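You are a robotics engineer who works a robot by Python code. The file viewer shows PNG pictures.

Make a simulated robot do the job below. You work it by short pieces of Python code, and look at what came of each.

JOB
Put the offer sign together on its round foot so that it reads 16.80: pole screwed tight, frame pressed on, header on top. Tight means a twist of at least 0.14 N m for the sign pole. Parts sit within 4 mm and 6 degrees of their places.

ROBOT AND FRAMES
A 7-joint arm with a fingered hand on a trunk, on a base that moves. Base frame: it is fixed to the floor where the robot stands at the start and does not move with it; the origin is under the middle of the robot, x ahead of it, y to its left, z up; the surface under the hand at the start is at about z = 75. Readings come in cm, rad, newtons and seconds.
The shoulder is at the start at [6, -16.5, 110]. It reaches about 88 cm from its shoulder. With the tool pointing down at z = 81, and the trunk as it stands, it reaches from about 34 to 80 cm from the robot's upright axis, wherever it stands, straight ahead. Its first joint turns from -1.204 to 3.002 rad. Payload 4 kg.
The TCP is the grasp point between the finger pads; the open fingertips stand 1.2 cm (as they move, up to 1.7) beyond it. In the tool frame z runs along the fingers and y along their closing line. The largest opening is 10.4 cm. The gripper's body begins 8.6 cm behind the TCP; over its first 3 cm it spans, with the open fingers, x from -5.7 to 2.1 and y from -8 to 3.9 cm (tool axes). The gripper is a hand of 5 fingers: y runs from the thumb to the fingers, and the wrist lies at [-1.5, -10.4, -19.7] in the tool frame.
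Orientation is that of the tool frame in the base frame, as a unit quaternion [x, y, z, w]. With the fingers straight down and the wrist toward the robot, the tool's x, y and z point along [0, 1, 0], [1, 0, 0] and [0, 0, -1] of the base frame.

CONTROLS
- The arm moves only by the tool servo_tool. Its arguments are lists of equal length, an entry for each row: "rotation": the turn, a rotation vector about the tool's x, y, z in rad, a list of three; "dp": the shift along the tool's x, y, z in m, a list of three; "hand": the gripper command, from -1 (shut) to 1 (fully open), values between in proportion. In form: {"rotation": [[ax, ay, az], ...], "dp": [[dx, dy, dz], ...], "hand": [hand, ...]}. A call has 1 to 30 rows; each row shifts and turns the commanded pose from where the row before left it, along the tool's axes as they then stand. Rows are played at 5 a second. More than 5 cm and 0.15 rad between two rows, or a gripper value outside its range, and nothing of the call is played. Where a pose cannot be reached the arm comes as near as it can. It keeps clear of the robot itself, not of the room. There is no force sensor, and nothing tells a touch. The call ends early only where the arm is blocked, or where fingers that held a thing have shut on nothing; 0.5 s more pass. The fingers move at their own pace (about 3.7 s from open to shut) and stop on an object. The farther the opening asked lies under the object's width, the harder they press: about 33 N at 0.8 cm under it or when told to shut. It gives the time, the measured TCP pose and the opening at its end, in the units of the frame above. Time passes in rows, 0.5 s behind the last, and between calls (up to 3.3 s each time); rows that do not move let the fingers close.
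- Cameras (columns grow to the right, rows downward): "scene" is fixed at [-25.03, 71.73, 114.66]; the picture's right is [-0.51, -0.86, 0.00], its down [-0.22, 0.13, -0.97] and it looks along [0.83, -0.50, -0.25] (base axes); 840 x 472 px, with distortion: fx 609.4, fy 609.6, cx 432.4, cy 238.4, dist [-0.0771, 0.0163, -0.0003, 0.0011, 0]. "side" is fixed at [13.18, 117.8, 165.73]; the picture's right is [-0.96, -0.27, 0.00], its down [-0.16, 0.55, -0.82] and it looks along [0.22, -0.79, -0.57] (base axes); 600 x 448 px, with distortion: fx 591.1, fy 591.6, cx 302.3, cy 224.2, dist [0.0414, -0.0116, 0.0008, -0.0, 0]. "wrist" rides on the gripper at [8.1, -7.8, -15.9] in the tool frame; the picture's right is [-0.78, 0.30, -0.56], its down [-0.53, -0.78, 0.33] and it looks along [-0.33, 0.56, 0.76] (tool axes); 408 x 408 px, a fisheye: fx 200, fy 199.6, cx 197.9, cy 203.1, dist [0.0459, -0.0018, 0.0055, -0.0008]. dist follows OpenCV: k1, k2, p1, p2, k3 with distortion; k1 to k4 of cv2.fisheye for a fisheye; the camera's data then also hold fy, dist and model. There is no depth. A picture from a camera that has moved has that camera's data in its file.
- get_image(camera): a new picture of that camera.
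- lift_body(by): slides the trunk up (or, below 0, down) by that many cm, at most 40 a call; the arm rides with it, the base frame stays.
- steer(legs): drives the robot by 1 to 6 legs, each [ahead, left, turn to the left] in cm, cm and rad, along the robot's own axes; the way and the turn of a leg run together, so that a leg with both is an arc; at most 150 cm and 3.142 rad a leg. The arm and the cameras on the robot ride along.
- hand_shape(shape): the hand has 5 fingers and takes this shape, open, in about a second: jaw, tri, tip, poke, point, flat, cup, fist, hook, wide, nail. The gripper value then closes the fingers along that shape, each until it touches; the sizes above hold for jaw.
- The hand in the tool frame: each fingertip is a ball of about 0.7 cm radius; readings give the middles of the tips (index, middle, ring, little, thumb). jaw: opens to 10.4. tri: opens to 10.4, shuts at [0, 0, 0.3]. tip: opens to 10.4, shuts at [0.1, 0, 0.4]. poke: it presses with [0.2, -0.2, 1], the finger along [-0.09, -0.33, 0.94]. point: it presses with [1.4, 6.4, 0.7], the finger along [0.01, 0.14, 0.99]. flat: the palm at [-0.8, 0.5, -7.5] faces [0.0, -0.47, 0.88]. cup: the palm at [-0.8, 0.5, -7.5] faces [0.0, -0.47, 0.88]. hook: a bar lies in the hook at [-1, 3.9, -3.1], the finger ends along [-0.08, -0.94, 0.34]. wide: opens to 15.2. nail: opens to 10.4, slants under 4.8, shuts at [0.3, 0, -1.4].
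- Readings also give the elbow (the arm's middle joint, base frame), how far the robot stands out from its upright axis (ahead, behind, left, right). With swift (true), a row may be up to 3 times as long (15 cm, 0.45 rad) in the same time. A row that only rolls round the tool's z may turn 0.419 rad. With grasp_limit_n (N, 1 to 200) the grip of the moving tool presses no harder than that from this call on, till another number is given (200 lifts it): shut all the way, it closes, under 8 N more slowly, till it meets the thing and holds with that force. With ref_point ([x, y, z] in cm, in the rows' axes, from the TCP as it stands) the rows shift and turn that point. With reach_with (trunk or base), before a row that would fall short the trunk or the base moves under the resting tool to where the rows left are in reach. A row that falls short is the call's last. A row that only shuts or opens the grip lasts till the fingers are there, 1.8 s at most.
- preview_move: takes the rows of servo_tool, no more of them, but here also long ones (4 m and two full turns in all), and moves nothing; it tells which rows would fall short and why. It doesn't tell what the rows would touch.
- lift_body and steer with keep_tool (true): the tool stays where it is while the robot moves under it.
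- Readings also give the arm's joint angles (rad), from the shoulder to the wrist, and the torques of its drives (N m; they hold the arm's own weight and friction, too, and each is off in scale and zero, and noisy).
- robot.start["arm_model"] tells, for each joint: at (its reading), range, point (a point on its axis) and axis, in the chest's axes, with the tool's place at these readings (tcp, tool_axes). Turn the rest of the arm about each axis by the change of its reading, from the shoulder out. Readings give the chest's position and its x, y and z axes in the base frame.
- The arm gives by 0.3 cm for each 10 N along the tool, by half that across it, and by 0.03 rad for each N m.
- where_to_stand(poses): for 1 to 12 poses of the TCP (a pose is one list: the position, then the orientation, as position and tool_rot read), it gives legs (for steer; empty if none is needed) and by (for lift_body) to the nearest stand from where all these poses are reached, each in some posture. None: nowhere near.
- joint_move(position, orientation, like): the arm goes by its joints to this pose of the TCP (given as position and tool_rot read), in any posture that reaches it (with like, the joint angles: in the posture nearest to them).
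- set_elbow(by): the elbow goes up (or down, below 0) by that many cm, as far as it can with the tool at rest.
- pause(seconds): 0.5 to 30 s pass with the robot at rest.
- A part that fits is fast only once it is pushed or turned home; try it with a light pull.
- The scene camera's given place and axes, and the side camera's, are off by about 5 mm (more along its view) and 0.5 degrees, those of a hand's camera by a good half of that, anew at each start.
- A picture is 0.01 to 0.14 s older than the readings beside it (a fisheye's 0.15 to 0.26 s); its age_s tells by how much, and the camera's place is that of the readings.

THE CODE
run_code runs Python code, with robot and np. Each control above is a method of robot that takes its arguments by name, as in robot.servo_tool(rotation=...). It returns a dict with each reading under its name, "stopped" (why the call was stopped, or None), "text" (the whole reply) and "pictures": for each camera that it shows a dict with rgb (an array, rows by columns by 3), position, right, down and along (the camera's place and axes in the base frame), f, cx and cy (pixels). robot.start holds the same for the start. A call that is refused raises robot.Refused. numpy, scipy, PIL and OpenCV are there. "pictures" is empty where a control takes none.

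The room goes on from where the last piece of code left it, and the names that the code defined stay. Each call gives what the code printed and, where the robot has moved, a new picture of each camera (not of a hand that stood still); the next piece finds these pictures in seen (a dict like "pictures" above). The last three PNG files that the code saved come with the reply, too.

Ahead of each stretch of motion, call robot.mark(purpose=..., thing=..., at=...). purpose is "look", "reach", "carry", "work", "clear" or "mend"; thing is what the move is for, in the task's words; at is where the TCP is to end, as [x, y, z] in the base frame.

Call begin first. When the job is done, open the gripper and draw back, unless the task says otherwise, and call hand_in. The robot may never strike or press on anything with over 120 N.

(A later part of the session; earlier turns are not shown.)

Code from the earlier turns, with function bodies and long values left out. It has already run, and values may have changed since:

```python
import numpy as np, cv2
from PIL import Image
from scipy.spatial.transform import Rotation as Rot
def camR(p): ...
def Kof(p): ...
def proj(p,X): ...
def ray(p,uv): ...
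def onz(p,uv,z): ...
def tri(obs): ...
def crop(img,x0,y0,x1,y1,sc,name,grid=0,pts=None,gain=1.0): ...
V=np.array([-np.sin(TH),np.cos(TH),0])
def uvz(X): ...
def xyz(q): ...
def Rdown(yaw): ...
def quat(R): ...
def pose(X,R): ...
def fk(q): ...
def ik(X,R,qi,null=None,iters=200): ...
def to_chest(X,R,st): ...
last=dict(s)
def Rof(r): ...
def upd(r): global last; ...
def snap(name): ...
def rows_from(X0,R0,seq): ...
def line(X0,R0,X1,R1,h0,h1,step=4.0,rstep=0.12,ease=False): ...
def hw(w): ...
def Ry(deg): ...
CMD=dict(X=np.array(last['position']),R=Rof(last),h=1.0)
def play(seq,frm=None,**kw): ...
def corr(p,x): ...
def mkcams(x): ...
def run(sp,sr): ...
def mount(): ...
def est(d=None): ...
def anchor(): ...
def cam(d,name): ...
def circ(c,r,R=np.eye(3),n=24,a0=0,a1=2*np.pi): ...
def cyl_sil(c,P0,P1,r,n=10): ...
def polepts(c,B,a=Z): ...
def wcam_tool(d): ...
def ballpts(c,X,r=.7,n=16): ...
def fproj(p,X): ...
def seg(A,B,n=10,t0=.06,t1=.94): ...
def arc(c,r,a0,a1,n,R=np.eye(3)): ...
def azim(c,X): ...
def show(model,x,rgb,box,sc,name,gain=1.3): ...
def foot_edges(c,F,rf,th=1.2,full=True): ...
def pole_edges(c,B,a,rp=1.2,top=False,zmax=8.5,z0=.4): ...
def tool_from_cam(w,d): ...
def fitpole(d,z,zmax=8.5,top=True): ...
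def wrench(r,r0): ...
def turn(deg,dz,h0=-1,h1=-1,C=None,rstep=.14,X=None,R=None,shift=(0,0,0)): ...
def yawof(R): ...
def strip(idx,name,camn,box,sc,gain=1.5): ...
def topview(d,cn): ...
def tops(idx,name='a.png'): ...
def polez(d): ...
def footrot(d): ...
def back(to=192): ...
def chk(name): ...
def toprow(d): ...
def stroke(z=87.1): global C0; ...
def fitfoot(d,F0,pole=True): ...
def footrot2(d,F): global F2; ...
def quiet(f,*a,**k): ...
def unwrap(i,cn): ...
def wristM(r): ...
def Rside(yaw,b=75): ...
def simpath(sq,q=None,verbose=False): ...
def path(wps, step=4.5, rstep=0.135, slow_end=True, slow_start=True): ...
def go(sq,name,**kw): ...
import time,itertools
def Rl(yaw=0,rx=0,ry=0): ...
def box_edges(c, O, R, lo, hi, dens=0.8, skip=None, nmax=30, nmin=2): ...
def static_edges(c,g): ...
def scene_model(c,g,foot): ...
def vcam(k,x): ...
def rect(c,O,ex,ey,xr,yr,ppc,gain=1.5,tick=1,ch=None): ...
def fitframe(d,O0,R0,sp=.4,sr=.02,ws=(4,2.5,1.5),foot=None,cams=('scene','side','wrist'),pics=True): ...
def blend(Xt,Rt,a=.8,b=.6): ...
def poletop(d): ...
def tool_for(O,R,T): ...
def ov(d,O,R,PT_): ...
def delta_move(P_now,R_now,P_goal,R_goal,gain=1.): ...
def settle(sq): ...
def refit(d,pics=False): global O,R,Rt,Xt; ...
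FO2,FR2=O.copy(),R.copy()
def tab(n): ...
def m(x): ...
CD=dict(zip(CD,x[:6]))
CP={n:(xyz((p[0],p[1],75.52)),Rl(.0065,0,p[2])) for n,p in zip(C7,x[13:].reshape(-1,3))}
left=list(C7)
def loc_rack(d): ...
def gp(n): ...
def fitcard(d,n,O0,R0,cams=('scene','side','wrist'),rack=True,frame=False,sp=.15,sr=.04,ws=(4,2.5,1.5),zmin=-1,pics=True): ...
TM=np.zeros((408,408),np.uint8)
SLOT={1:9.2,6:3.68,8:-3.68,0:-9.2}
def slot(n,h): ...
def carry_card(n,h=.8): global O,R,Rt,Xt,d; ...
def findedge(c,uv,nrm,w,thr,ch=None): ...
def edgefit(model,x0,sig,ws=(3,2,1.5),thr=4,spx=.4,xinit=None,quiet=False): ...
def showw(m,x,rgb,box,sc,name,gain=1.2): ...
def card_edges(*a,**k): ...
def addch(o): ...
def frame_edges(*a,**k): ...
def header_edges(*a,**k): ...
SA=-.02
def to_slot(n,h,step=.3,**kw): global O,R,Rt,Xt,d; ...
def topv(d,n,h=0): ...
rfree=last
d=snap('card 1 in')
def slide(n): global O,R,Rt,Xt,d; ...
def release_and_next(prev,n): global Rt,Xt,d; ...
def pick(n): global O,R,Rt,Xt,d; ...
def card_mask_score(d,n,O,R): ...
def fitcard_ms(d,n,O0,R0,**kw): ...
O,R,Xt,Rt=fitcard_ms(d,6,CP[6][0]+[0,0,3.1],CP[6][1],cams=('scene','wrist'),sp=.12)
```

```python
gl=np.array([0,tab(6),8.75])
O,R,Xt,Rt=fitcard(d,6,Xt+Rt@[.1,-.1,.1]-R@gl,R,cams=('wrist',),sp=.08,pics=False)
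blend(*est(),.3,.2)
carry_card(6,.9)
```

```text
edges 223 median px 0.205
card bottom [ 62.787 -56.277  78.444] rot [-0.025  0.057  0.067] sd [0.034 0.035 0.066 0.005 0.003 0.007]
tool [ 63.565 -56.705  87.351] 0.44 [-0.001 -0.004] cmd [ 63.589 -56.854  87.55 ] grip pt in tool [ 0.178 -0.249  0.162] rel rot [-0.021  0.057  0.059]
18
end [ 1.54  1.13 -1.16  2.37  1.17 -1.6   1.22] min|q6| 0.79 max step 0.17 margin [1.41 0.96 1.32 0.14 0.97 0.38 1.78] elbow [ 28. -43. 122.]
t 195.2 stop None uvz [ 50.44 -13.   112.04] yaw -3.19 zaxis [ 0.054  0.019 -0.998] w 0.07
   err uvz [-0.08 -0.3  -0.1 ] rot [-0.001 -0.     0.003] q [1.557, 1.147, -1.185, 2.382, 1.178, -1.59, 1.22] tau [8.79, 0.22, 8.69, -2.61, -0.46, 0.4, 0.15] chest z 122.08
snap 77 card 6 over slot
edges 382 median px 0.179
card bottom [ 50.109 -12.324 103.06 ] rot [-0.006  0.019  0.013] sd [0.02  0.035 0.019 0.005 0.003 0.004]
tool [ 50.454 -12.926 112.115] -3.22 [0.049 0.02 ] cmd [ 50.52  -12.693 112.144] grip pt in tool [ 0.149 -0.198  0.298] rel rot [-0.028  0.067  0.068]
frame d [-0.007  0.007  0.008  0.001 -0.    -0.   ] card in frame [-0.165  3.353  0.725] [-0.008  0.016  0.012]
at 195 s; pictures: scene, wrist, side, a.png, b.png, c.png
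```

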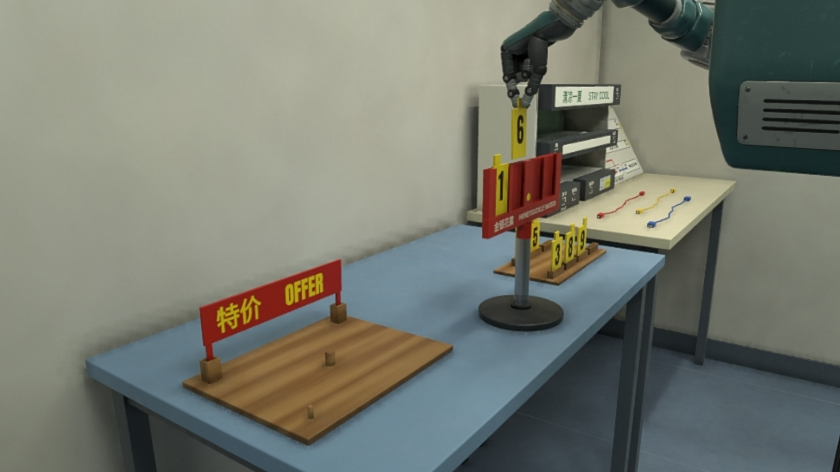

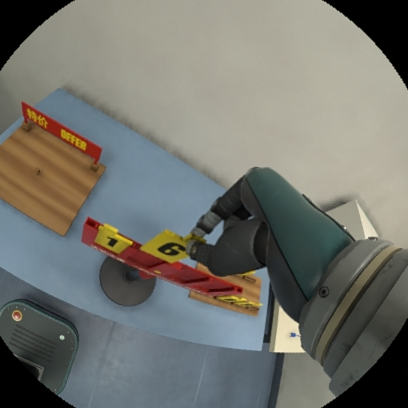

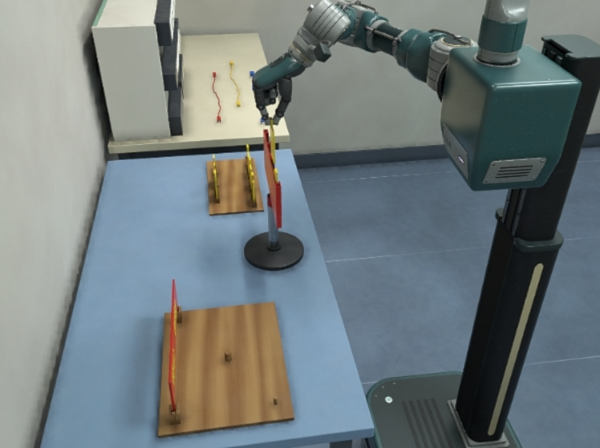

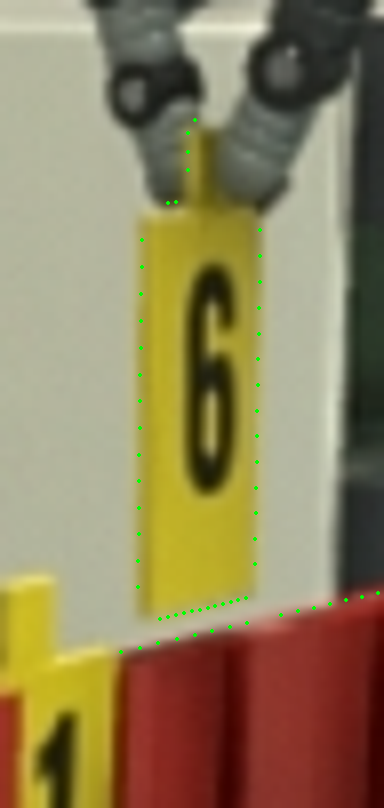

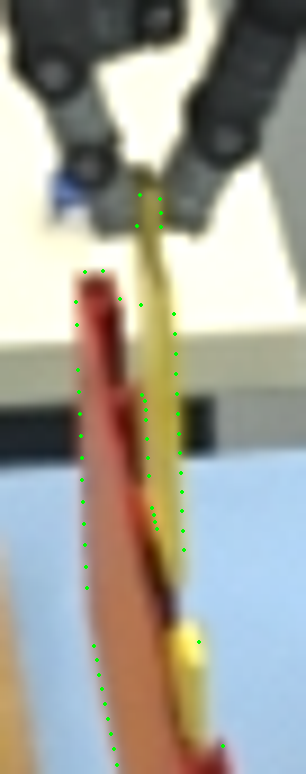

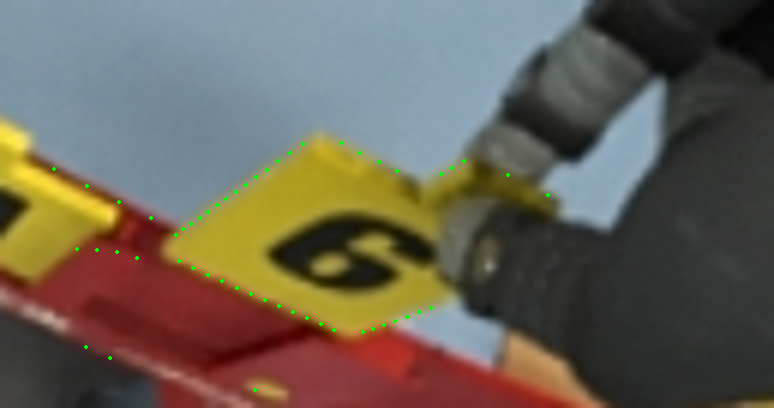

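```python
CD['H']=7.8
for n in CP: CP[n]=(CP[n][0]+.23*CP[n][1][:,2],CP[n][1])
def gp(n): O,R=CP[n];return O+R@[0,(4.5-n)*CD['k'],8.52+.4]
def card_edges(c,O,R,n,D=None,zmin=-1,**opt):
    D=CD;b=(4.5-n)*D['k'];e=R.T@(c['position']-O)
    o=[box_edges(c,O,R,(-D['T']/2,-D['W']/2,0),(D['T']/2,D['W']/2,D['H']),nmax=(0,12,14),skip=lambda p:(p[:,2]<zmin)|((p[:,2]>7.6)&(np.abs(p[:,1]-(4.5-n)/3+.5*np.sign(e[1]))<1.7))),
       box_edges(c,O,R,(-D['T']/2,b-D['w']/2,D['H']),(D['T']/2,b+D['w']/2,D['H']+D['h']),nmax=(0,4,4),skip=lambda p:p[:,2]<8.2)]
    for i in o: i[2].update(opt,ch=(0,1,-1))
    return o
O,R,Xt,Rt=fitcard(d,6,O,R,rack=False,frame=True,sp=.25,sr=.06,ws=(2,1.5,1.5),pics=False)
def start_in(n):
    global O,R,Xt,Rt,d,rfree
    Fo,Fr=d['frame'];p=Fr.T@(O-Fo);e=np.array([SA-p[0],SLOT[n]-p[1],0]);assert np.abs(e).max()<.25,e
    t0_=topv(d,n);rfree=last;Xa=CMD['X']+Fr@e*.9+[0,0,-.03];dz=-.62-p[2]
    r=play(settle([(Xa,CMD['R'],-1)]+line(Xa,CMD['R'],Xa+[0,0,dz],CMD['R'],-1,-1,step=.17)));d=snap('card %d in'%n);print(wrench(r,rfree))
    O,R,Xt,Rt=fitcard(d,n,O+Fr@e*.7+[0,0,dz],R,rack=False,frame=True,sp=.2,sr=.03,ws=(3,2,1.5))
    Image.fromarray(np.vstack([t0_,topv(d,n)])).save('b.png')
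to_slot(6,.25)
start_in(6)
```

```text
edges 379 median px 0.176
card bottom [ 50.072 -12.299 103.092] rot [0.003 0.03  0.013] sd [0.021 0.035 0.019 0.005 0.003 0.004]
tool [ 50.426 -12.917 112.101] -3.23 [0.05 0.02] cmd [ 50.52  -12.693 112.144] grip pt in tool [ 0.089 -0.104  0.261] rel rot [-0.019  0.079  0.068]
frame d [-0.009  0.011  0.007  0.001 -0.001 -0.   ] card in frame [-0.199  3.375  0.757] [0.002 0.027 0.012]
t 196.1 stop None uvz [ 50.3  -12.6  111.66] yaw -3.69 zaxis [ 0.079  0.019 -0.997] w 0.07
   err uvz [-0.18 -0.23  0.02] rot [ 0.002 -0.002  0.005] q [1.541, 1.141, -1.19, 2.405, 1.134, -1.588, 1.253] tau [9.5, 0.06, 8.41, -2.86, -0.63, 0.3, 0.18] chest z 122.07
snap 78 card 6 h 0.25
edges 361 median px 0.162
card bottom [ 50.281 -11.888 102.565] rot [0.011 0.014 0.008] sd [0.024 0.04  0.049 0.006 0.003 0.004]
tool [ 50.395 -12.513 111.727] -3.72 [0.073 0.022] cmd [ 50.484 -12.376 111.643] grip pt in tool [ 0.029 -0.023  0.418] rel rot [-0.014  0.086  0.072]
frame d [-0.013  0.006  0.009  0.001 -0.001 -0.   ] card in frame [0.016 3.79  0.23 ] [0.01  0.011 0.007]
t 197.8 stop None uvz [ 50.31 -12.63 111.  ] yaw -3.79 zaxis [ 0.075  0.022 -0.997] w 0.08
   err uvz [-0.14 -0.15  0.24] rot [0.004 0.001 0.003] q [1.525, 1.147, -1.197, 2.414, 1.115, -1.578, 1.26] tau [9.56, 0.9, 8.94, -2.41, -0.63, 0.44, 0.09] chest z 122.07
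snap 79 card 6 in
[-1.57 -1.88  0.71  0.37 -0.25  0.35]
edges 359 median px 0.149
card bottom [ 50.255 -11.875 102.007] rot [ 0.007  0.011 -0.019] sd [0.021 0.035 0.02  0.005 0.003 0.004]
tool [ 50.389 -12.53  111.07 ] -3.7 [0.076 0.02 ] cmd [ 50.452 -12.475 110.763] grip pt in tool [ 0.088 -0.079  0.315] rel rot [-0.016  0.087  0.045]
frame d [-0.012 -0.006  0.021  0.001 -0.001 -0.   ] card in frame [-0.01   3.813 -0.34 ] [ 0.006  0.008 -0.019]
at 198 s; pictures: scene, wrist, side, a.png, c.png, b.png
```

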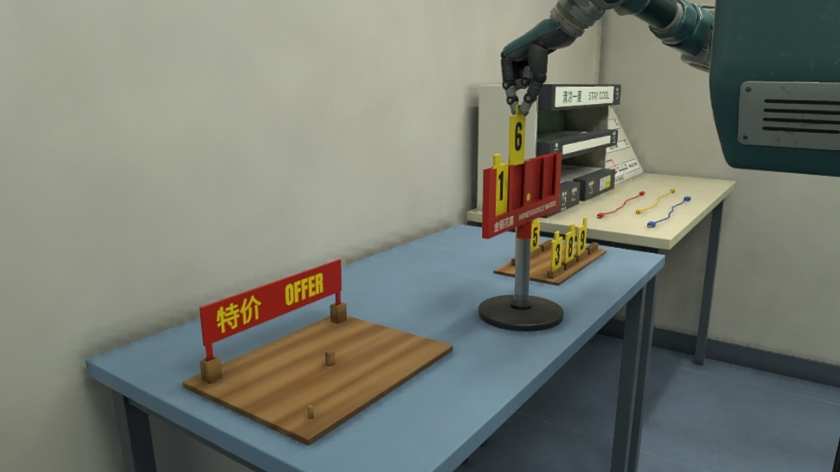

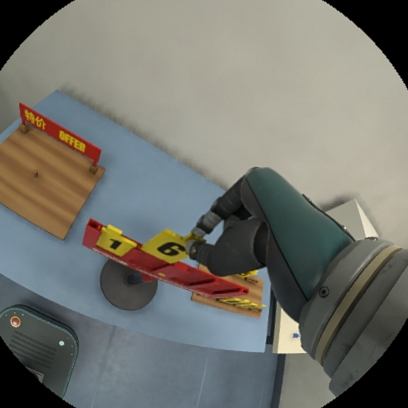

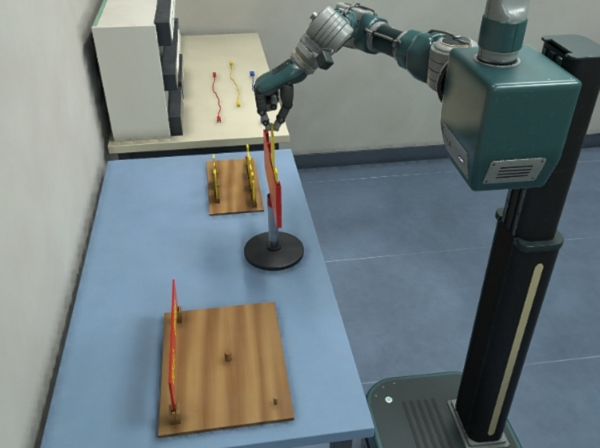

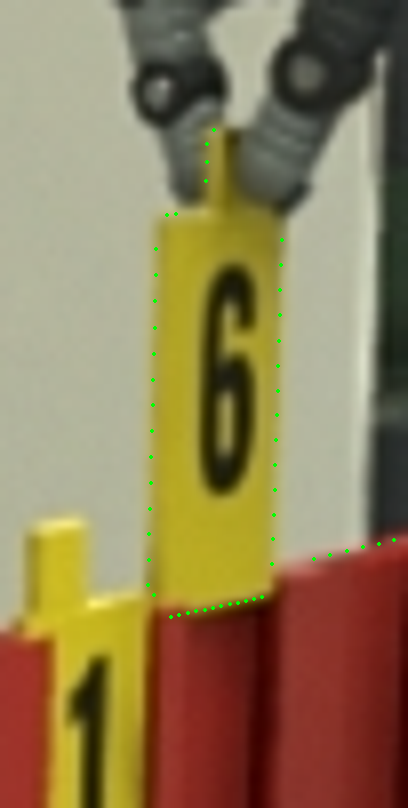

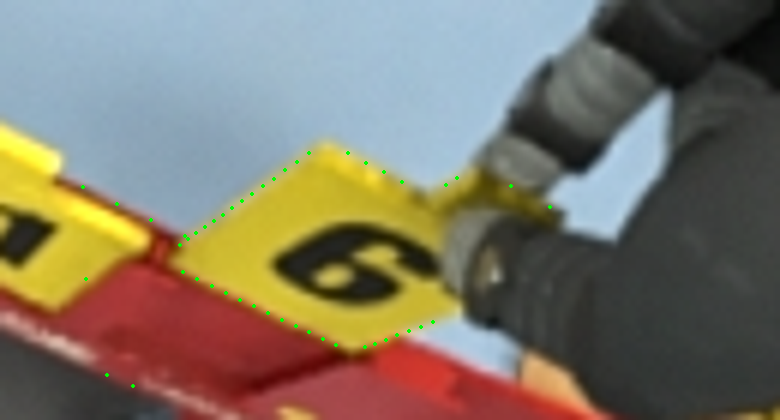

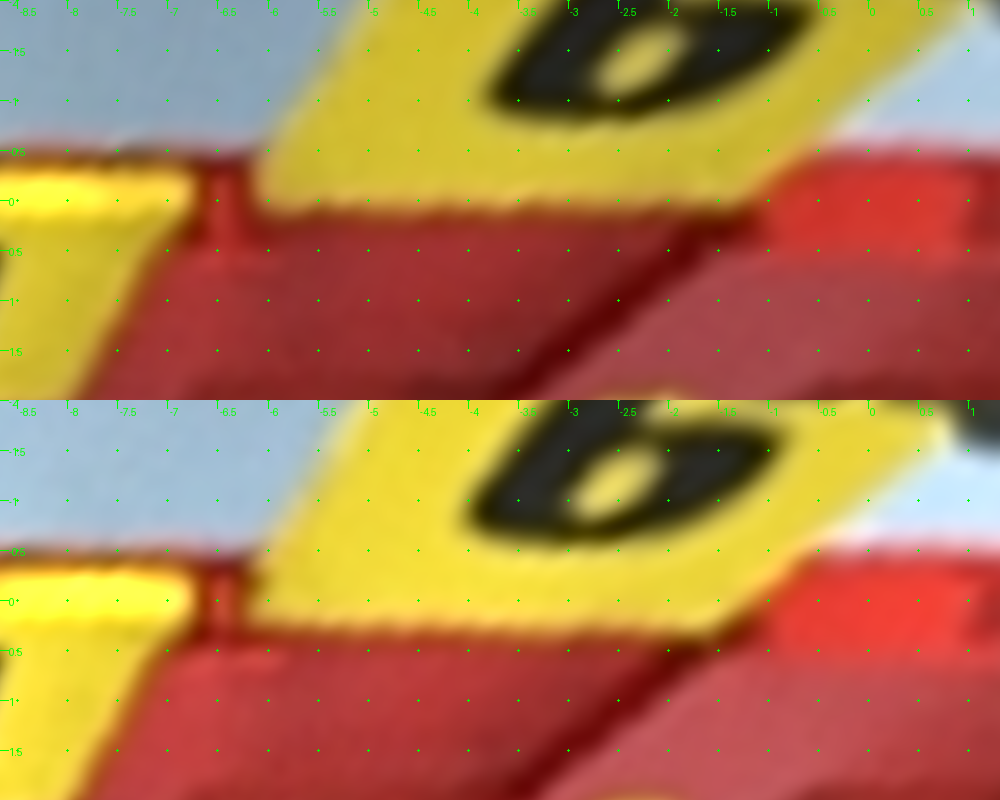

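```python
r=play(settle(line(CMD['X'],CMD['R'],CMD['X']+xyz((-.05,-.06,-.6)),CMD['R'],-1,-1,step=.2)));d=snap('card 6 in');w=wrench(r,rfree);print(w)
O,R,Xt,Rt=fitcard(d,6,O+[0,0,-.5],R,rack=False,frame=True,sp=.25,sr=.03,ws=(4,3,2,1.5))
if O[2]-FO2[2]<-.75 and w[2]>-3: slide(6)
```

```text
t 199.3 stop None uvz [ 50.19 -12.69 110.32] yaw -3.79 zaxis [ 0.075  0.022 -0.997] w 0.19
   err uvz [-0.21 -0.15  0.16] rot [0.004 0.001 0.003] q [1.51, 1.155, -1.204, 2.423, 1.098, -1.567, 1.262] tau [9.73, 0.92, 9.11, -2.68, -0.57, 0.37, 0.09] chest z 122.07
snap 80 card 6 in
[-1.54 -2.12  1.67  0.37 -0.05  0.35]
edges 359 median px 0.159
card bottom [ 50.215 -11.937 101.488] rot [ 0.003 -0.     0.002] sd [0.021 0.035 0.02  0.006 0.003 0.004]
tool [ 50.27  -12.594 110.473] -3.7 [0.077 0.019] cmd [ 50.402 -12.535 110.163] grip pt in tool [ 0.127 -0.082  0.234] rel rot [-0.018  0.076  0.066]
frame d [-0.009  0.003  0.026  0.    -0.001 -0.   ] card in frame [-0.051  3.744 -0.862] [ 0.003 -0.003  0.002]
t 201.6 stop None uvz [ 50.28 -12.64 103.69] yaw -3.79 zaxis [ 0.075  0.022 -0.997] w 0.27
   err uvz [-0.13 -0.07  0.17] rot [0.004 0.001 0.003] q [1.342, 1.176, -1.295, 2.452, 0.871, -1.466, 1.319] tau [9.55, 1.62, 8.64, -1.12, -0.41, 0.42, 0.07] chest z 122.07
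snap 81 card 6 down
[-5.44 -3.16  1.65  0.62 -0.61  0.5 ]
edges 241 median px 0.151
card bottom [ 50.202 -11.909  95.027] rot [0.001 0.004 0.   ] sd [0.032 0.049 0.044 0.01  0.01  0.009]
tool [ 50.239 -12.501 103.957] -3.77 [0.076 0.02 ] cmd [ 50.411 -12.57  103.525] grip pt in tool [ 0.087 -0.025  0.182] rel rot [-0.022  0.08   0.065]
frame d [-0.007  0.004  0.025 -0.    -0.    -0.001] card in frame [-0.047  3.77  -7.321] [ 0.001  0.    -0.   ]
at 202 s; pictures: scene, wrist, side, c.png, a.png, b.png
```

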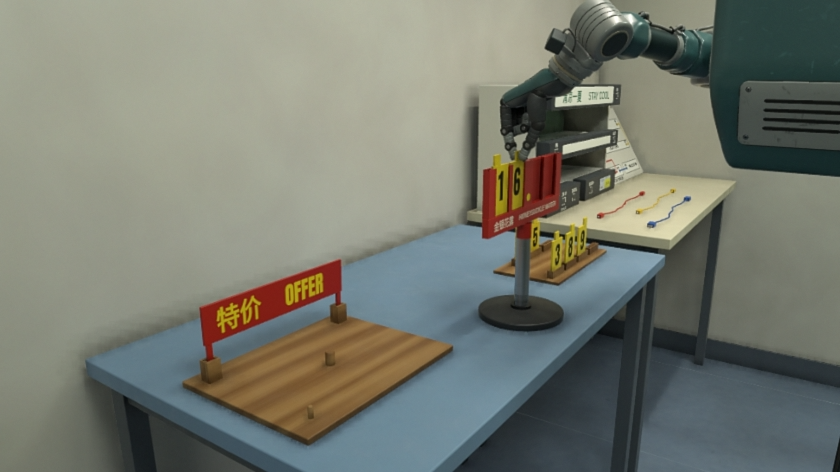

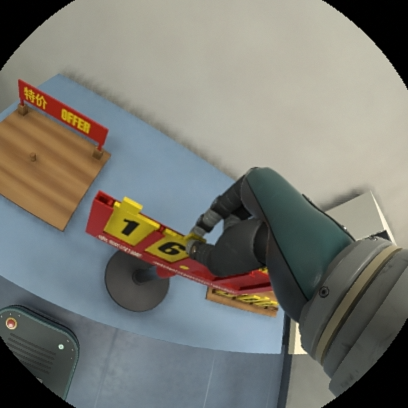

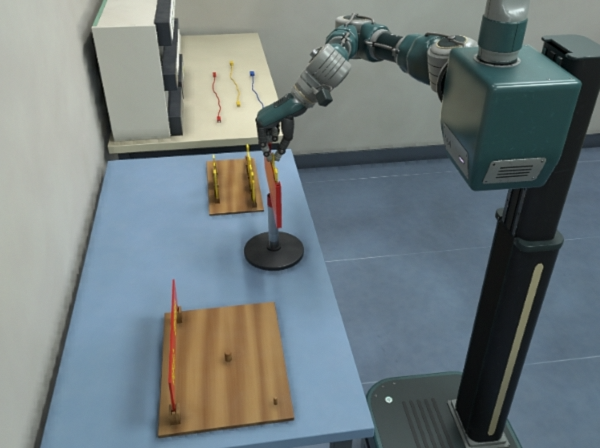

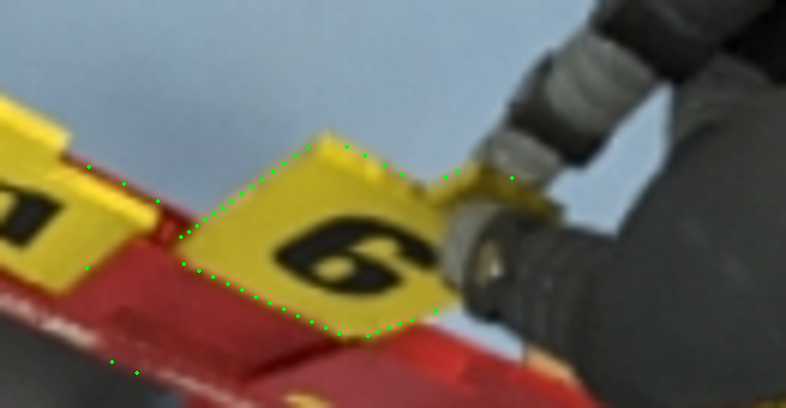

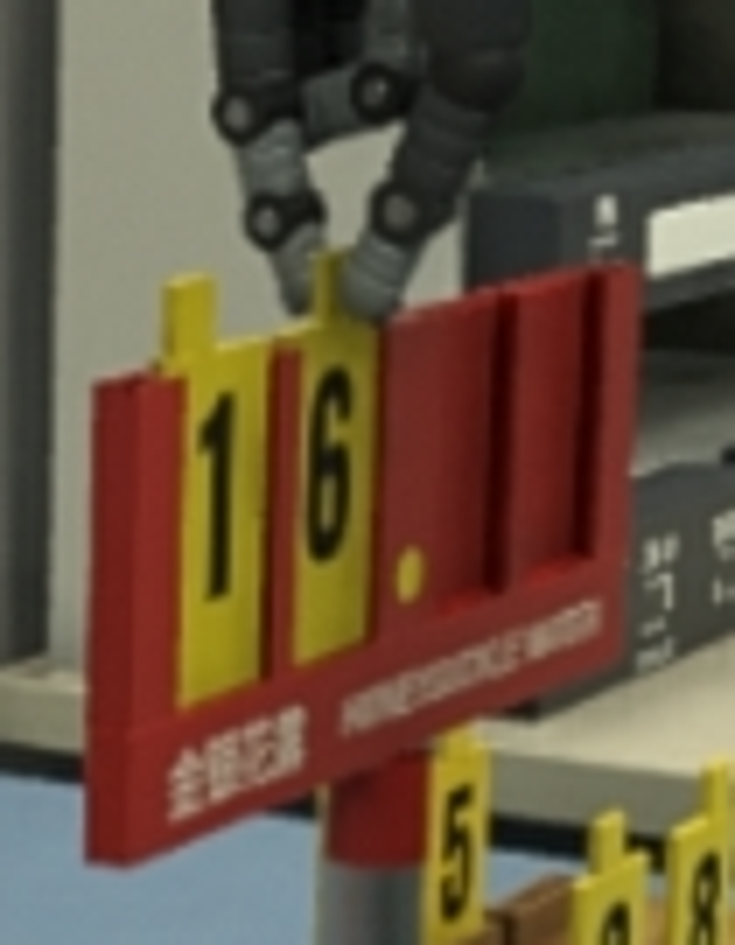

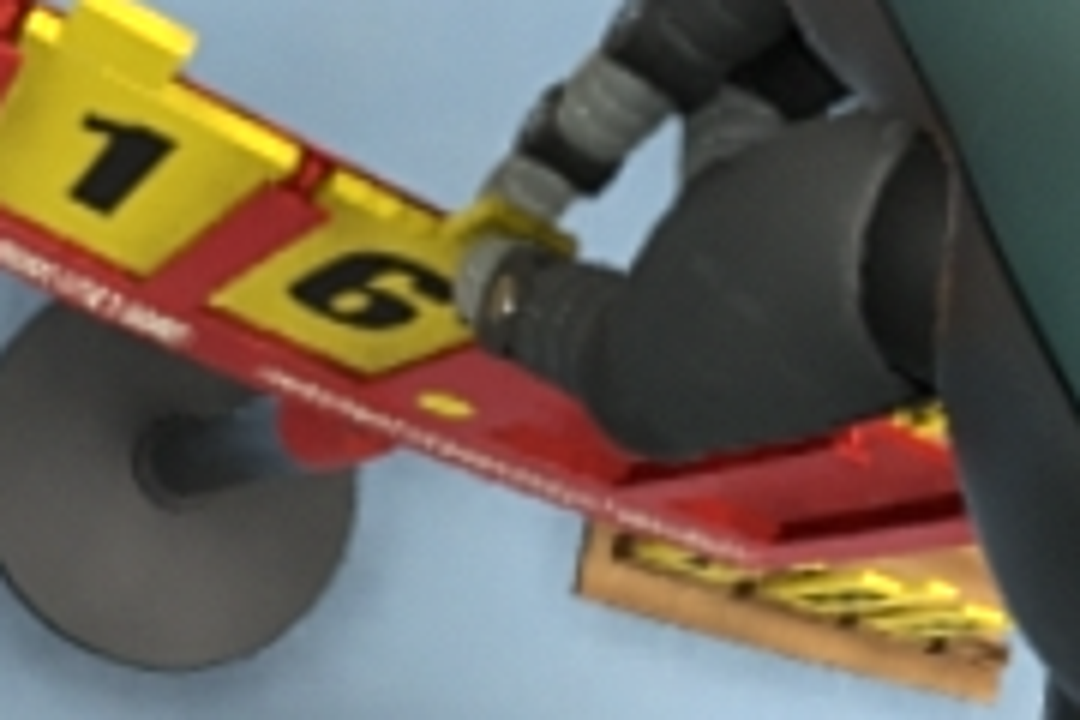

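```python
def pick(n,Rg=None):
    global O,R,Xt,Rt,d
    blend(Xt,Rt,.55,.4)
    d=go(settle(settle(path([(gp(n),Ry(.37) if Rg is None else Rg,hw(1.5))],step=1.5))),'at card %d'%n);Xt,Rt=loc_rack(d);e=gp(n)-Xt;print('err',uvz(e))
    assert np.linalg.norm(e)<.35
    X1=CMD['X']+(e*.8 if np.linalg.norm(e)>.12 else 0)
    r=play(([(X1,CMD['R'],hw(1.5))] if np.linalg.norm(e)>.12 else [])+[(X1,CMD['R'],-1)],grasp_limit_n=7);print(r['fingertips'])
    robot.mark(purpose='carry',thing='digit card %d'%n,at=(slot(n,1.4)+FR2[:,1]*tab(n)).tolist())
    r=play(settle(settle(line(CMD['X'],CMD['R'],CMD['X']+xyz((-.05,.03,3)),CMD['R'],-1,-1,step=.8))));d=snap('card %d lifted'%n)
    left.remove(n);O,R=CP[n]
    O,R,Xt,Rt=fitcard_ms(d,n,O+[0,0,3.],R,cams=('wrist',),sp=.1)
release_and_next(6,8)
pick(8)
```

```text
t 203.4 stop None uvz [ 50.3  -12.63 103.68] yaw -3.79 zaxis [ 0.075  0.022 -0.997] w 1.92
   err uvz [-0.03 -0.1  -0.06] rot [0.003 0.001 0.002] q [1.342, 1.176, -1.295, 2.452, 0.871, -1.464, 1.318] tau [9.57, 1.5, 9.02, -1.0, -0.6, 0.35, 0.09] chest z 122.07
15
end [ 1.1   1.54 -1.55  1.54  1.59 -0.48 -0.03] min|q6| 0.48 max step 0.16 margin [1.56 0.91 1.02 0.06 1.27 0.53 1.68] elbow [ 14. -46. 121.]
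t 206.8 stop None uvz [ 53.57 -46.88  87.04] yaw 0.56 zaxis [-0.003  0.001 -1.   ] w 2.22
   err uvz [ 0.01 -0.08 -0.16] rot [0.001 0.003 0.003] q [1.075, 1.545, -1.513, 1.56, 1.566, -0.487, -0.01] tau [7.44, 6.01, 10.84, -1.02, -0.06, 0.78, 0.16] chest z 121.88
snap 82 over card 8
edges 153 median px 0.209
tool [ 53.59  -46.879  86.929] 0.44 [-0.007 -0.   ] cmd [ 53.56  -46.801  87.2  ]
[-0.03   0.078 -2.262]
t 208.1 stop None uvz [ 53.3  -47.07  84.55] yaw 0.47 zaxis [-0.005  0.004 -1.   ] w 1.37
   err uvz [-0.26 -0.27 -0.12] rot [0.004 0.005 0.002] q [1.035, 1.515, -1.536, 1.524, 1.581, -0.428, -0.026] tau [7.95, 6.62, 10.52, -1.1, -0.04, 0.77, 0.13] chest z 121.88
snap 83 at card 8
edges 146 median px 0.216
tool [ 53.428 -47.015  84.558] 0.4 [-0.007  0.   ] cmd [ 53.56  -46.801  84.668]
err [0.132 0.214 0.11 ]
t 209.8 stop None uvz [ 53.49 -46.65  84.75] yaw 0.47 zaxis [-0.004  0.002 -1.   ] w 0.0
   err uvz [-0.17 -0.02 -0.01] rot [0.002 0.004 0.002] q [1.038, 1.515, -1.532, 1.531, 1.562, -0.435, -0.007] tau [7.59, 6.34, 10.38, -1.42, 0.07, 0.8, 0.04] chest z 121.87
[[0.18, 0.51, 0.48], [-0.85, -0.34, -5.42], [-2.48, -0.74, -6.03], [-3.6, -0.69, -6.76], [-0.01, -0.86, 0.32]]
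t 211.2 stop None uvz [ 53.54 -46.49  87.72] yaw 0.47 zaxis [-0.004  0.002 -1.   ] w 0.0
   err uvz [-0.08  0.11 -0.04] rot [0.002 0.004 0.002] q [1.07, 1.553, -1.489, 1.581, 1.545, -0.508, 0.014] tau [7.17, 5.58, 10.91, -1.56, 0.07, 0.93, 0.05] chest z 121.87
snap 84 card 8 lifted
-0.05 370; 0 184; 0.05 172; 0.1 185; 
edges 157 median px 0.191
card bottom [ 53.111 -45.558  78.704] rot [-0.006  0.037  0.051] sd [0.042 0.051 0.084 0.008 0.003 0.007]
tool [ 53.581 -46.536  87.721] 0.47 [-0.007 -0.002] cmd [ 53.616 -46.6    87.756] grip pt in tool [-0.107 -0.091  0.269] rel rot [-0.004  0.03   0.042]
at 211 s; pictures: scene, wrist, side, b.png, a.png
```

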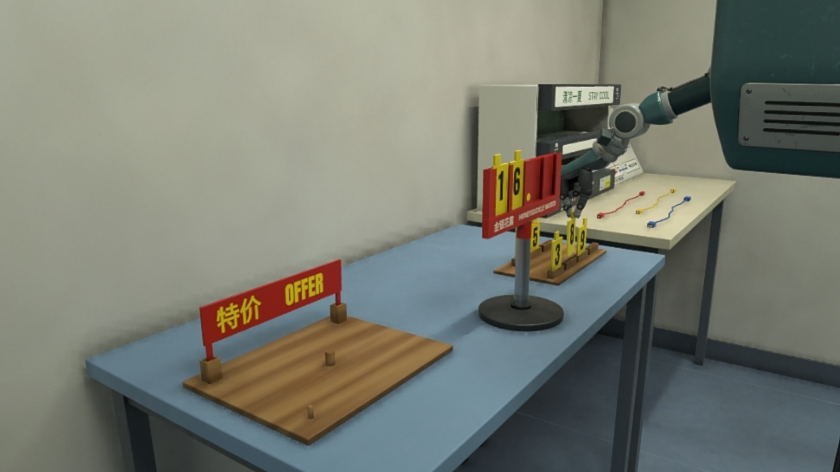

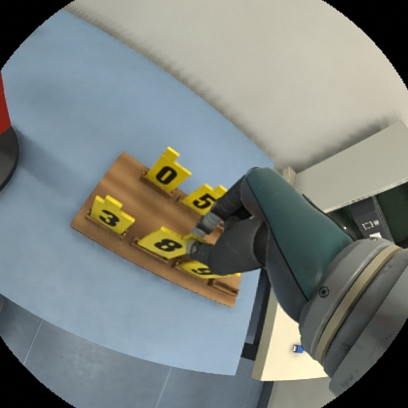

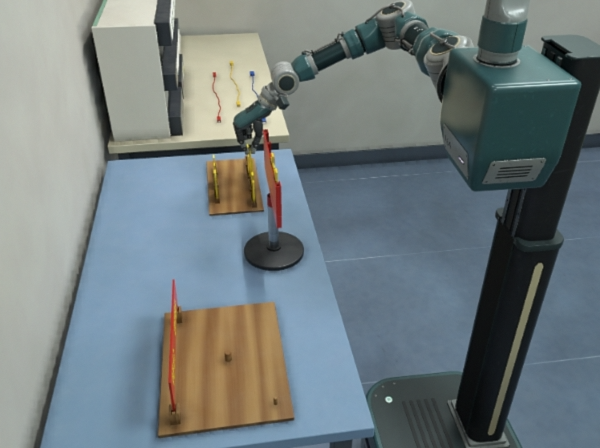

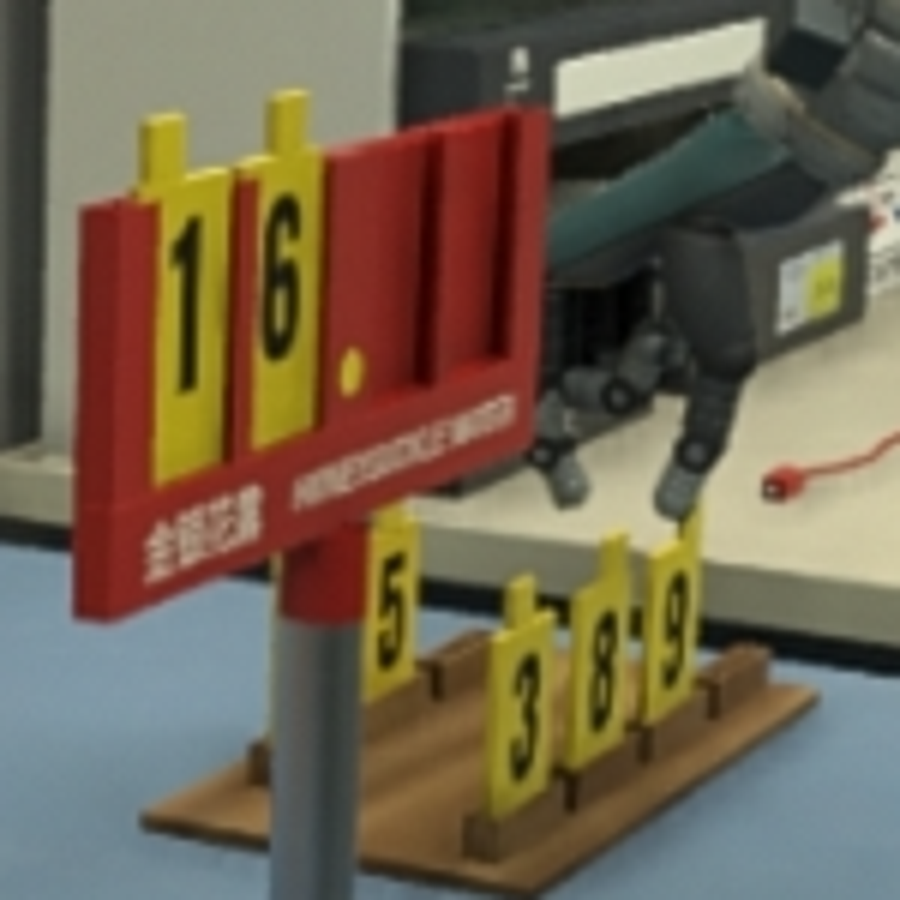

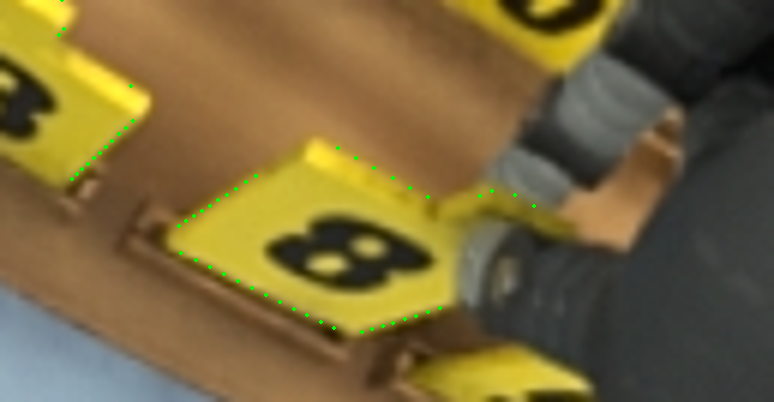

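```python
_play=play
def play(seq,**kw):
    r=_play(seq,**kw)
    if r['stopped']: print(r['text']);raise RuntimeError('stopped')
    return r
def carry_card(n,h=.9):
    global O,R,Xt,Rt,d
    Tc=(Rt.T@(O-Xt),Rt.T@R);X1,R1=tool_for(slot(n,h)+xyz((.1,.1,0)),FR2,Tc);p=uvz(CMD['X']);q=uvz(X1)
    if n==8: w=[(xyz((p[0],p[1]+.3,97)),CMD['R'],-1),(xyz((52,-41,110.5)),R1,-1),(xyz((q[0],-30,114.2)),R1,-1)]
    else: w=[(xyz((p[0],p[1],96)),CMD['R'],-1),(xyz((60.5,-37,108.5)),R1,-1),(xyz((54.5,-29,114.2)),R1,-1)]
    sq=path(w+[(X1+[0,0,1.0],R1,-1),(X1,R1,-1)],step=4)
    print(len(sq));simpath(sq)
    for a,b,_ in sq:
        c=uvz(a+b@Tc[0]);assert c[2]>103 or c[1]<-35 or c[0]>54.5,c
    d=go(settle(settle(sq)),'card %d over slot'%n);Xe,Re=est()
    O,R,Xt,Rt=fitcard(d,n,Xe+Re@Tc[0],Re@Tc[1],rack=False,frame=True,sp=.25,sr=.06,ws=(4,3,2,1.5))
carry_card(8)
to_slot(8,.25)
```

```text
14
end [ 1.43  1.35 -1.05  2.3   1.26 -1.48  0.94] min|q6| 0.51 max step 0.13 margin [1.51 0.89 1.08 0.21 1.29 0.5  2.06] elbow [ 20. -45. 122.]
t 214.5 stop None uvz [ 50.25 -20.38 112.33] yaw -2.33 zaxis [ 0.026  0.004 -1.   ] w 0.06
   err uvz [-0.24 -0.07  0.09] rot [0.    0.001 0.001] q [1.501, 1.363, -1.117, 2.314, 1.269, -1.477, 0.955] tau [7.72, 0.6, 9.07, -2.66, -0.46, 0.59, 0.13] chest z 122.02
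snap 85 card 8 over slot
edges 366 median px 0.168
card bottom [ 49.777 -19.261 103.377] rot [-0.012  0.052 -0.019] sd [0.024 0.044 0.02  0.005 0.003 0.005]
tool [ 50.307 -20.241 112.429] -2.38 [0.024 0.   ] cmd [ 50.486 -20.312 112.243] grip pt in tool [-0.074 -0.1    0.298] rel rot [-0.014  0.075  0.023]
frame d [-0.016  0.018  0.021  0.001 -0.001  0.   ] card in frame [-0.493 -3.594  1.037] [-0.013  0.05  -0.02 ]
t 215.7 stop None uvz [ 50.52 -20.43 111.48] yaw -1.44 zaxis [ 0.068  0.016 -0.998] w 0.01
   err uvz [-0.07  0.06  0.02] rot [0.001 0.001 0.   ] q [1.466, 1.408, -1.127, 2.342, 1.225, -1.389, 0.949] tau [8.58, 0.8, 9.64, -2.09, -0.4, 0.49, 0.16] chest z 122.02
snap 86 card 8 h 0.25
edges 397 median px 0.183
card bottom [ 50.346 -19.368 102.505] rot [-0.004  0.001  0.028] sd [0.019 0.04  0.02  0.006 0.002 0.004]
tool [ 50.49  -20.44  111.485] -1.38 [0.068 0.012] cmd [ 50.592 -20.49  111.458] grip pt in tool [-0.045 -0.121  0.217] rel rot [-0.016  0.069  0.052]
frame d [-0.016  0.02   0.022  0.001 -0.    -0.   ] card in frame [ 0.08  -3.704  0.166] [-0.006 -0.003  0.028]
at 216 s; pictures: scene, wrist, side, a.png, b.png, c.png
```

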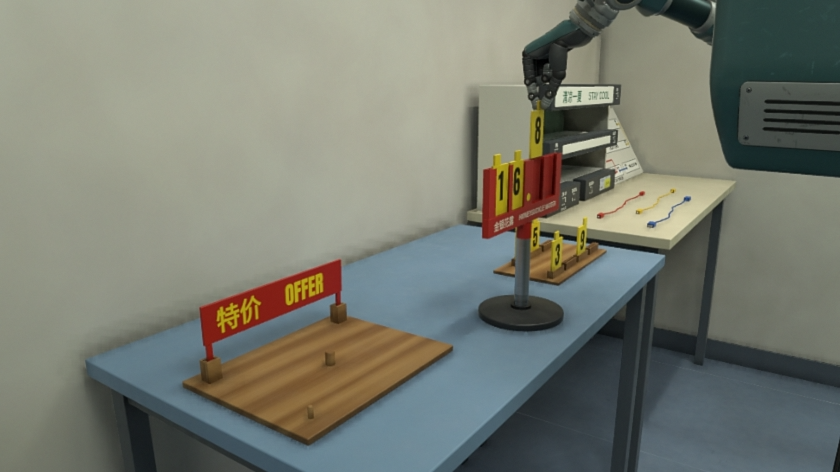

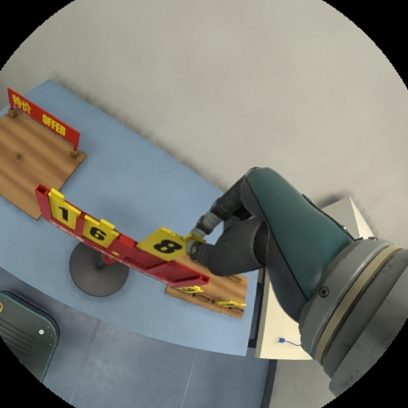

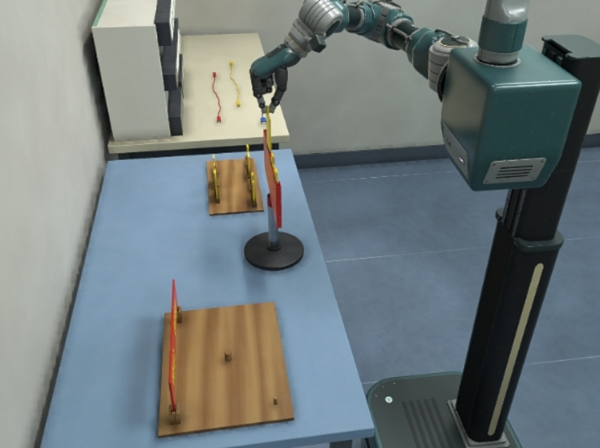

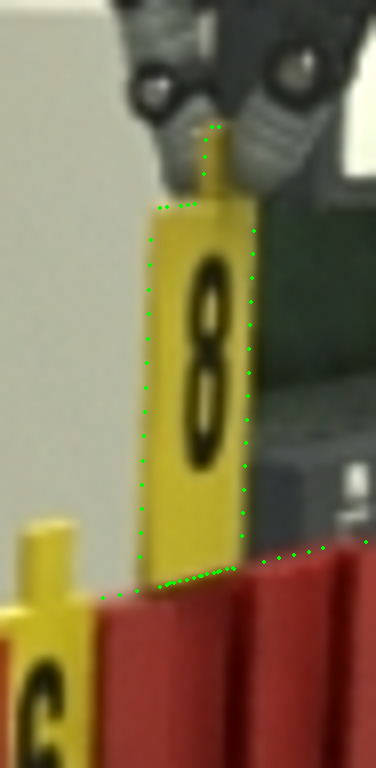

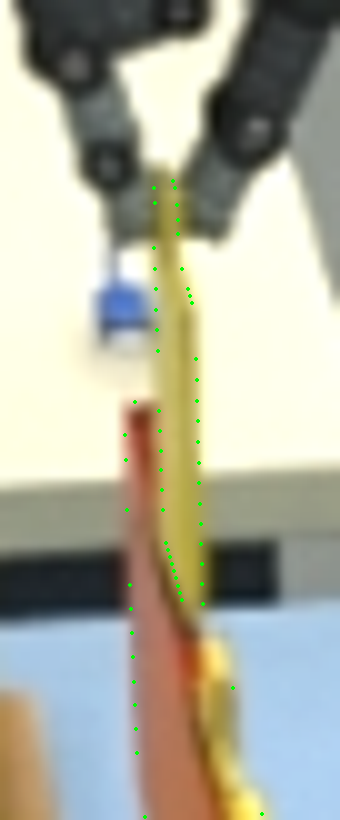

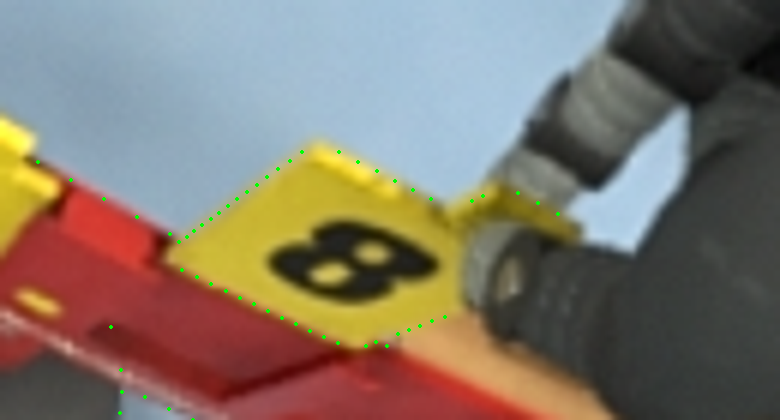

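```python
print(uvz(CMD['X']),CMD['h'])
```

```text
[ 50.592 -20.49  111.458] -1.0
at 216 s; pictures: none, as the robot has not moved
```

```python
start_in(8)
```

```text
t 217.4 stop None uvz [ 50.27 -20.54 110.74] yaw -1.28 zaxis [ 0.07   0.016 -0.997] w 0.01
   err uvz [-0.23 -0.07  0.1 ] rot [-0.    -0.002  0.003] q [1.449, 1.415, -1.136, 2.354, 1.206, -1.374, 0.96] tau [7.58, 0.8, 9.28, -1.98, -0.57, 0.63, 0.16] chest z 122.01
snap 87 card 8 in
[ 1.24  0.09 -2.72  0.03 -0.3   0.02]
edges 354 median px 0.196
card bottom [ 50.237 -19.293 101.798] rot [0.002 0.004 0.019] sd [0.022 0.043 0.022 0.006 0.003 0.005]
tool [ 50.359 -20.384 110.856] -1.35 [0.069 0.013] cmd [ 50.502 -20.468 110.642] grip pt in tool [-0.082 -0.081  0.304] rel rot [-0.012  0.073  0.041]
frame d [-0.012  0.021  0.021  0.001  0.    -0.   ] card in frame [-0.033 -3.631 -0.54 ] [0.001 0.001 0.018]
at 217 s; pictures: scene, wrist, side, a.png, c.png, b.png
```

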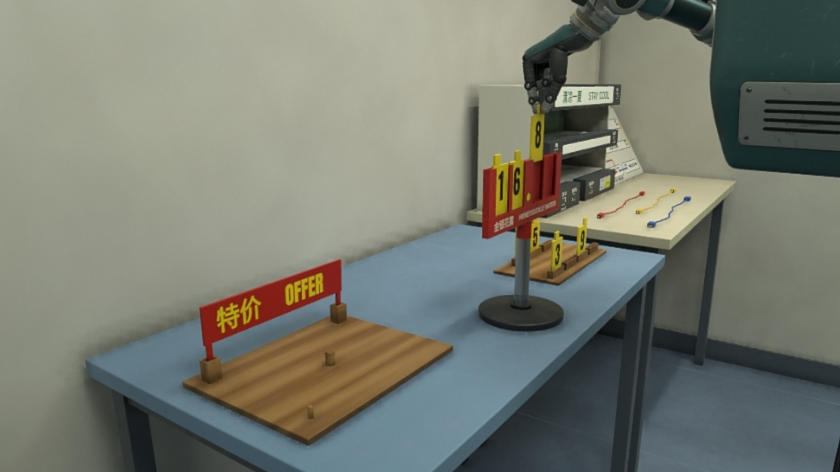

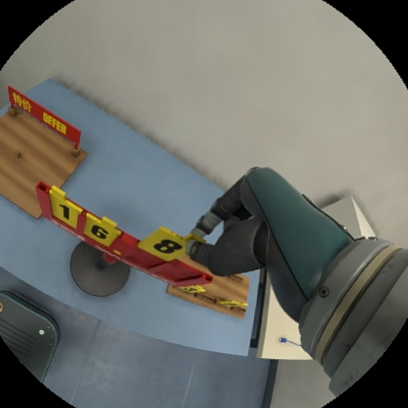

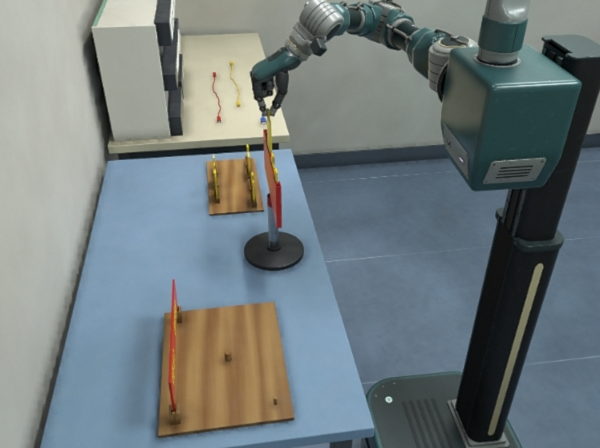

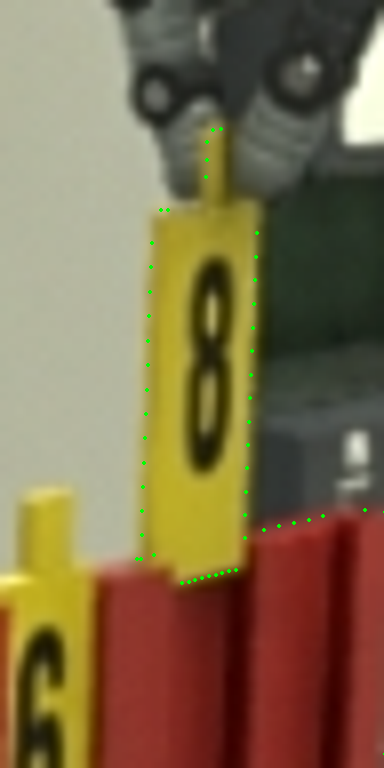

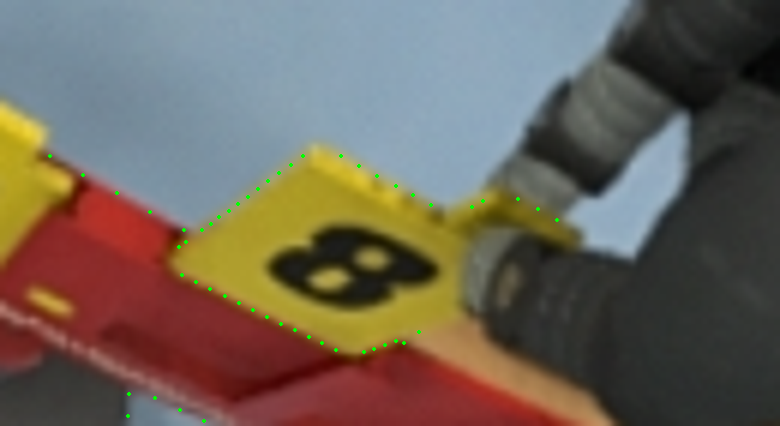

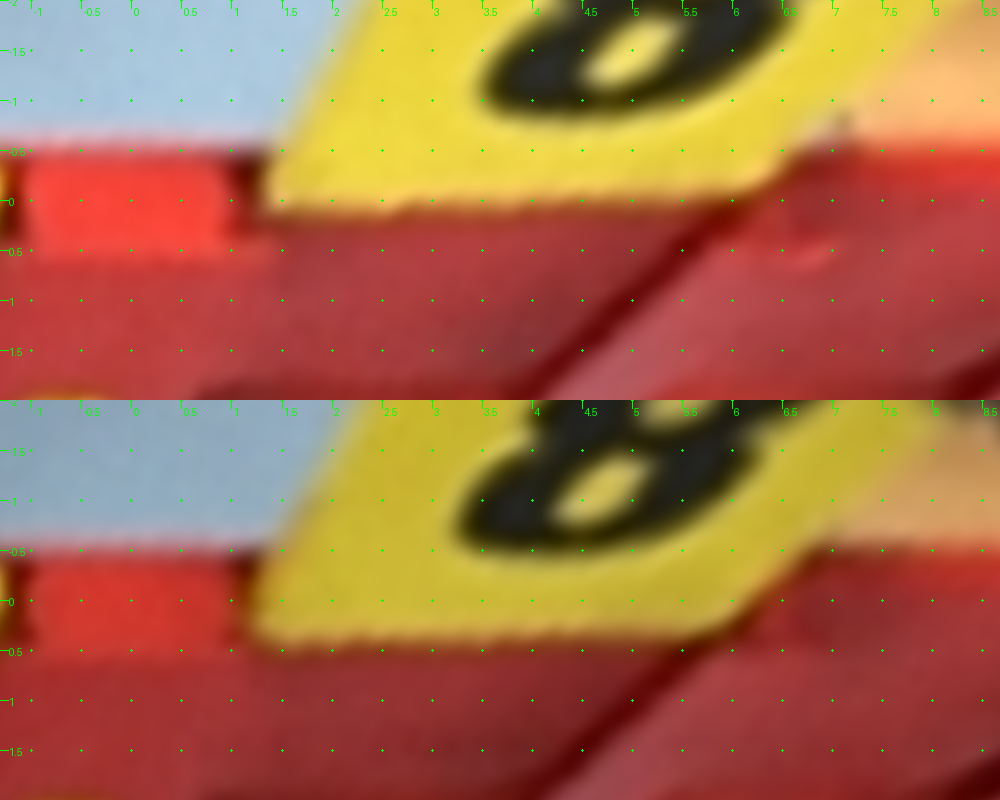

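```python
r=play(settle(line(CMD['X'],CMD['R'],CMD['X']+[0,0,-.9],CMD['R'],-1,-1,step=.3)));d=snap('card 8 in more');w_=wrench(r,rfree);print(w_)
O,R,Xt,Rt=fitcard(d,8,O+[0,0,-.9],R,rack=False,frame=True,sp=.2,sr=.03,ws=(3,2,1.5))
Fo,Fr=d['frame'];p=Fr.T@(O-Fo)
if p[2]<-1.25 and abs(w_[2])<5: slide(8)
```

```text
t 218.5 stop None uvz [ 50.27 -20.57 109.74] yaw -1.28 zaxis [ 0.067  0.014 -0.998] w 0.01
   err uvz [-0.23 -0.1  -0.  ] rot [-0.002  0.002  0.003] q [1.426, 1.424, -1.15, 2.361, 1.182, -1.349, 0.969] tau [7.41, 1.81, 9.18, -1.88, -0.54, 0.64, 0.12] chest z 122.01
snap 88 card 8 in more
[-0.24 -1.76 -3.3   0.37 -0.61  0.25]
edges 351 median px 0.179
card bottom [ 50.232 -19.376 100.843] rot [-0.005  0.008  0.016] sd [0.022 0.043 0.022 0.006 0.003 0.005]
tool [ 50.338 -20.407 109.975] -1.41 [0.069 0.014] cmd [ 50.502 -20.468 109.742] grip pt in tool [-0.077 -0.042  0.373] rel rot [-0.019  0.077  0.04 ]
frame d [-0.021  0.019  0.024  0.001 -0.    -0.001] card in frame [-0.024 -3.714 -1.498] [-0.007  0.005  0.016]
t 220.8 stop None uvz [ 50.23 -20.64 103.76] yaw -1.38 zaxis [ 0.069  0.017 -0.997] w 0.01
   err uvz [-0.19 -0.16  0.02] rot [ 0.002 -0.001  0.002] q [1.283, 1.459, -1.236, 2.391, 0.993, -1.206, 1.033] tau [7.02, 3.01, 9.06, -0.94, -0.42, 0.41, 0.05] chest z 122.02
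snap 89 card 8 down
[-5.16 -3.19 -2.6   0.51 -1.17  0.33]
edges 265 median px 0.158
card bottom [ 50.075 -19.101  95.016] rot [0.003 0.005 0.004] sd [0.027 0.048 0.046 0.01  0.01  0.009]
tool [ 50.267 -20.507 103.897] -1.44 [0.07  0.015] cmd [ 50.415 -20.485 103.741] grip pt in tool [ 0.223 -0.155  0.128] rel rot [-0.012  0.075  0.028]
frame d [-0.025  0.005  0.023  0.002 -0.    -0.   ] card in frame [-0.159 -3.436 -7.324] [0.002 0.002 0.003]
at 221 s; pictures: scene, wrist, side, c.png, a.png, b.png
```

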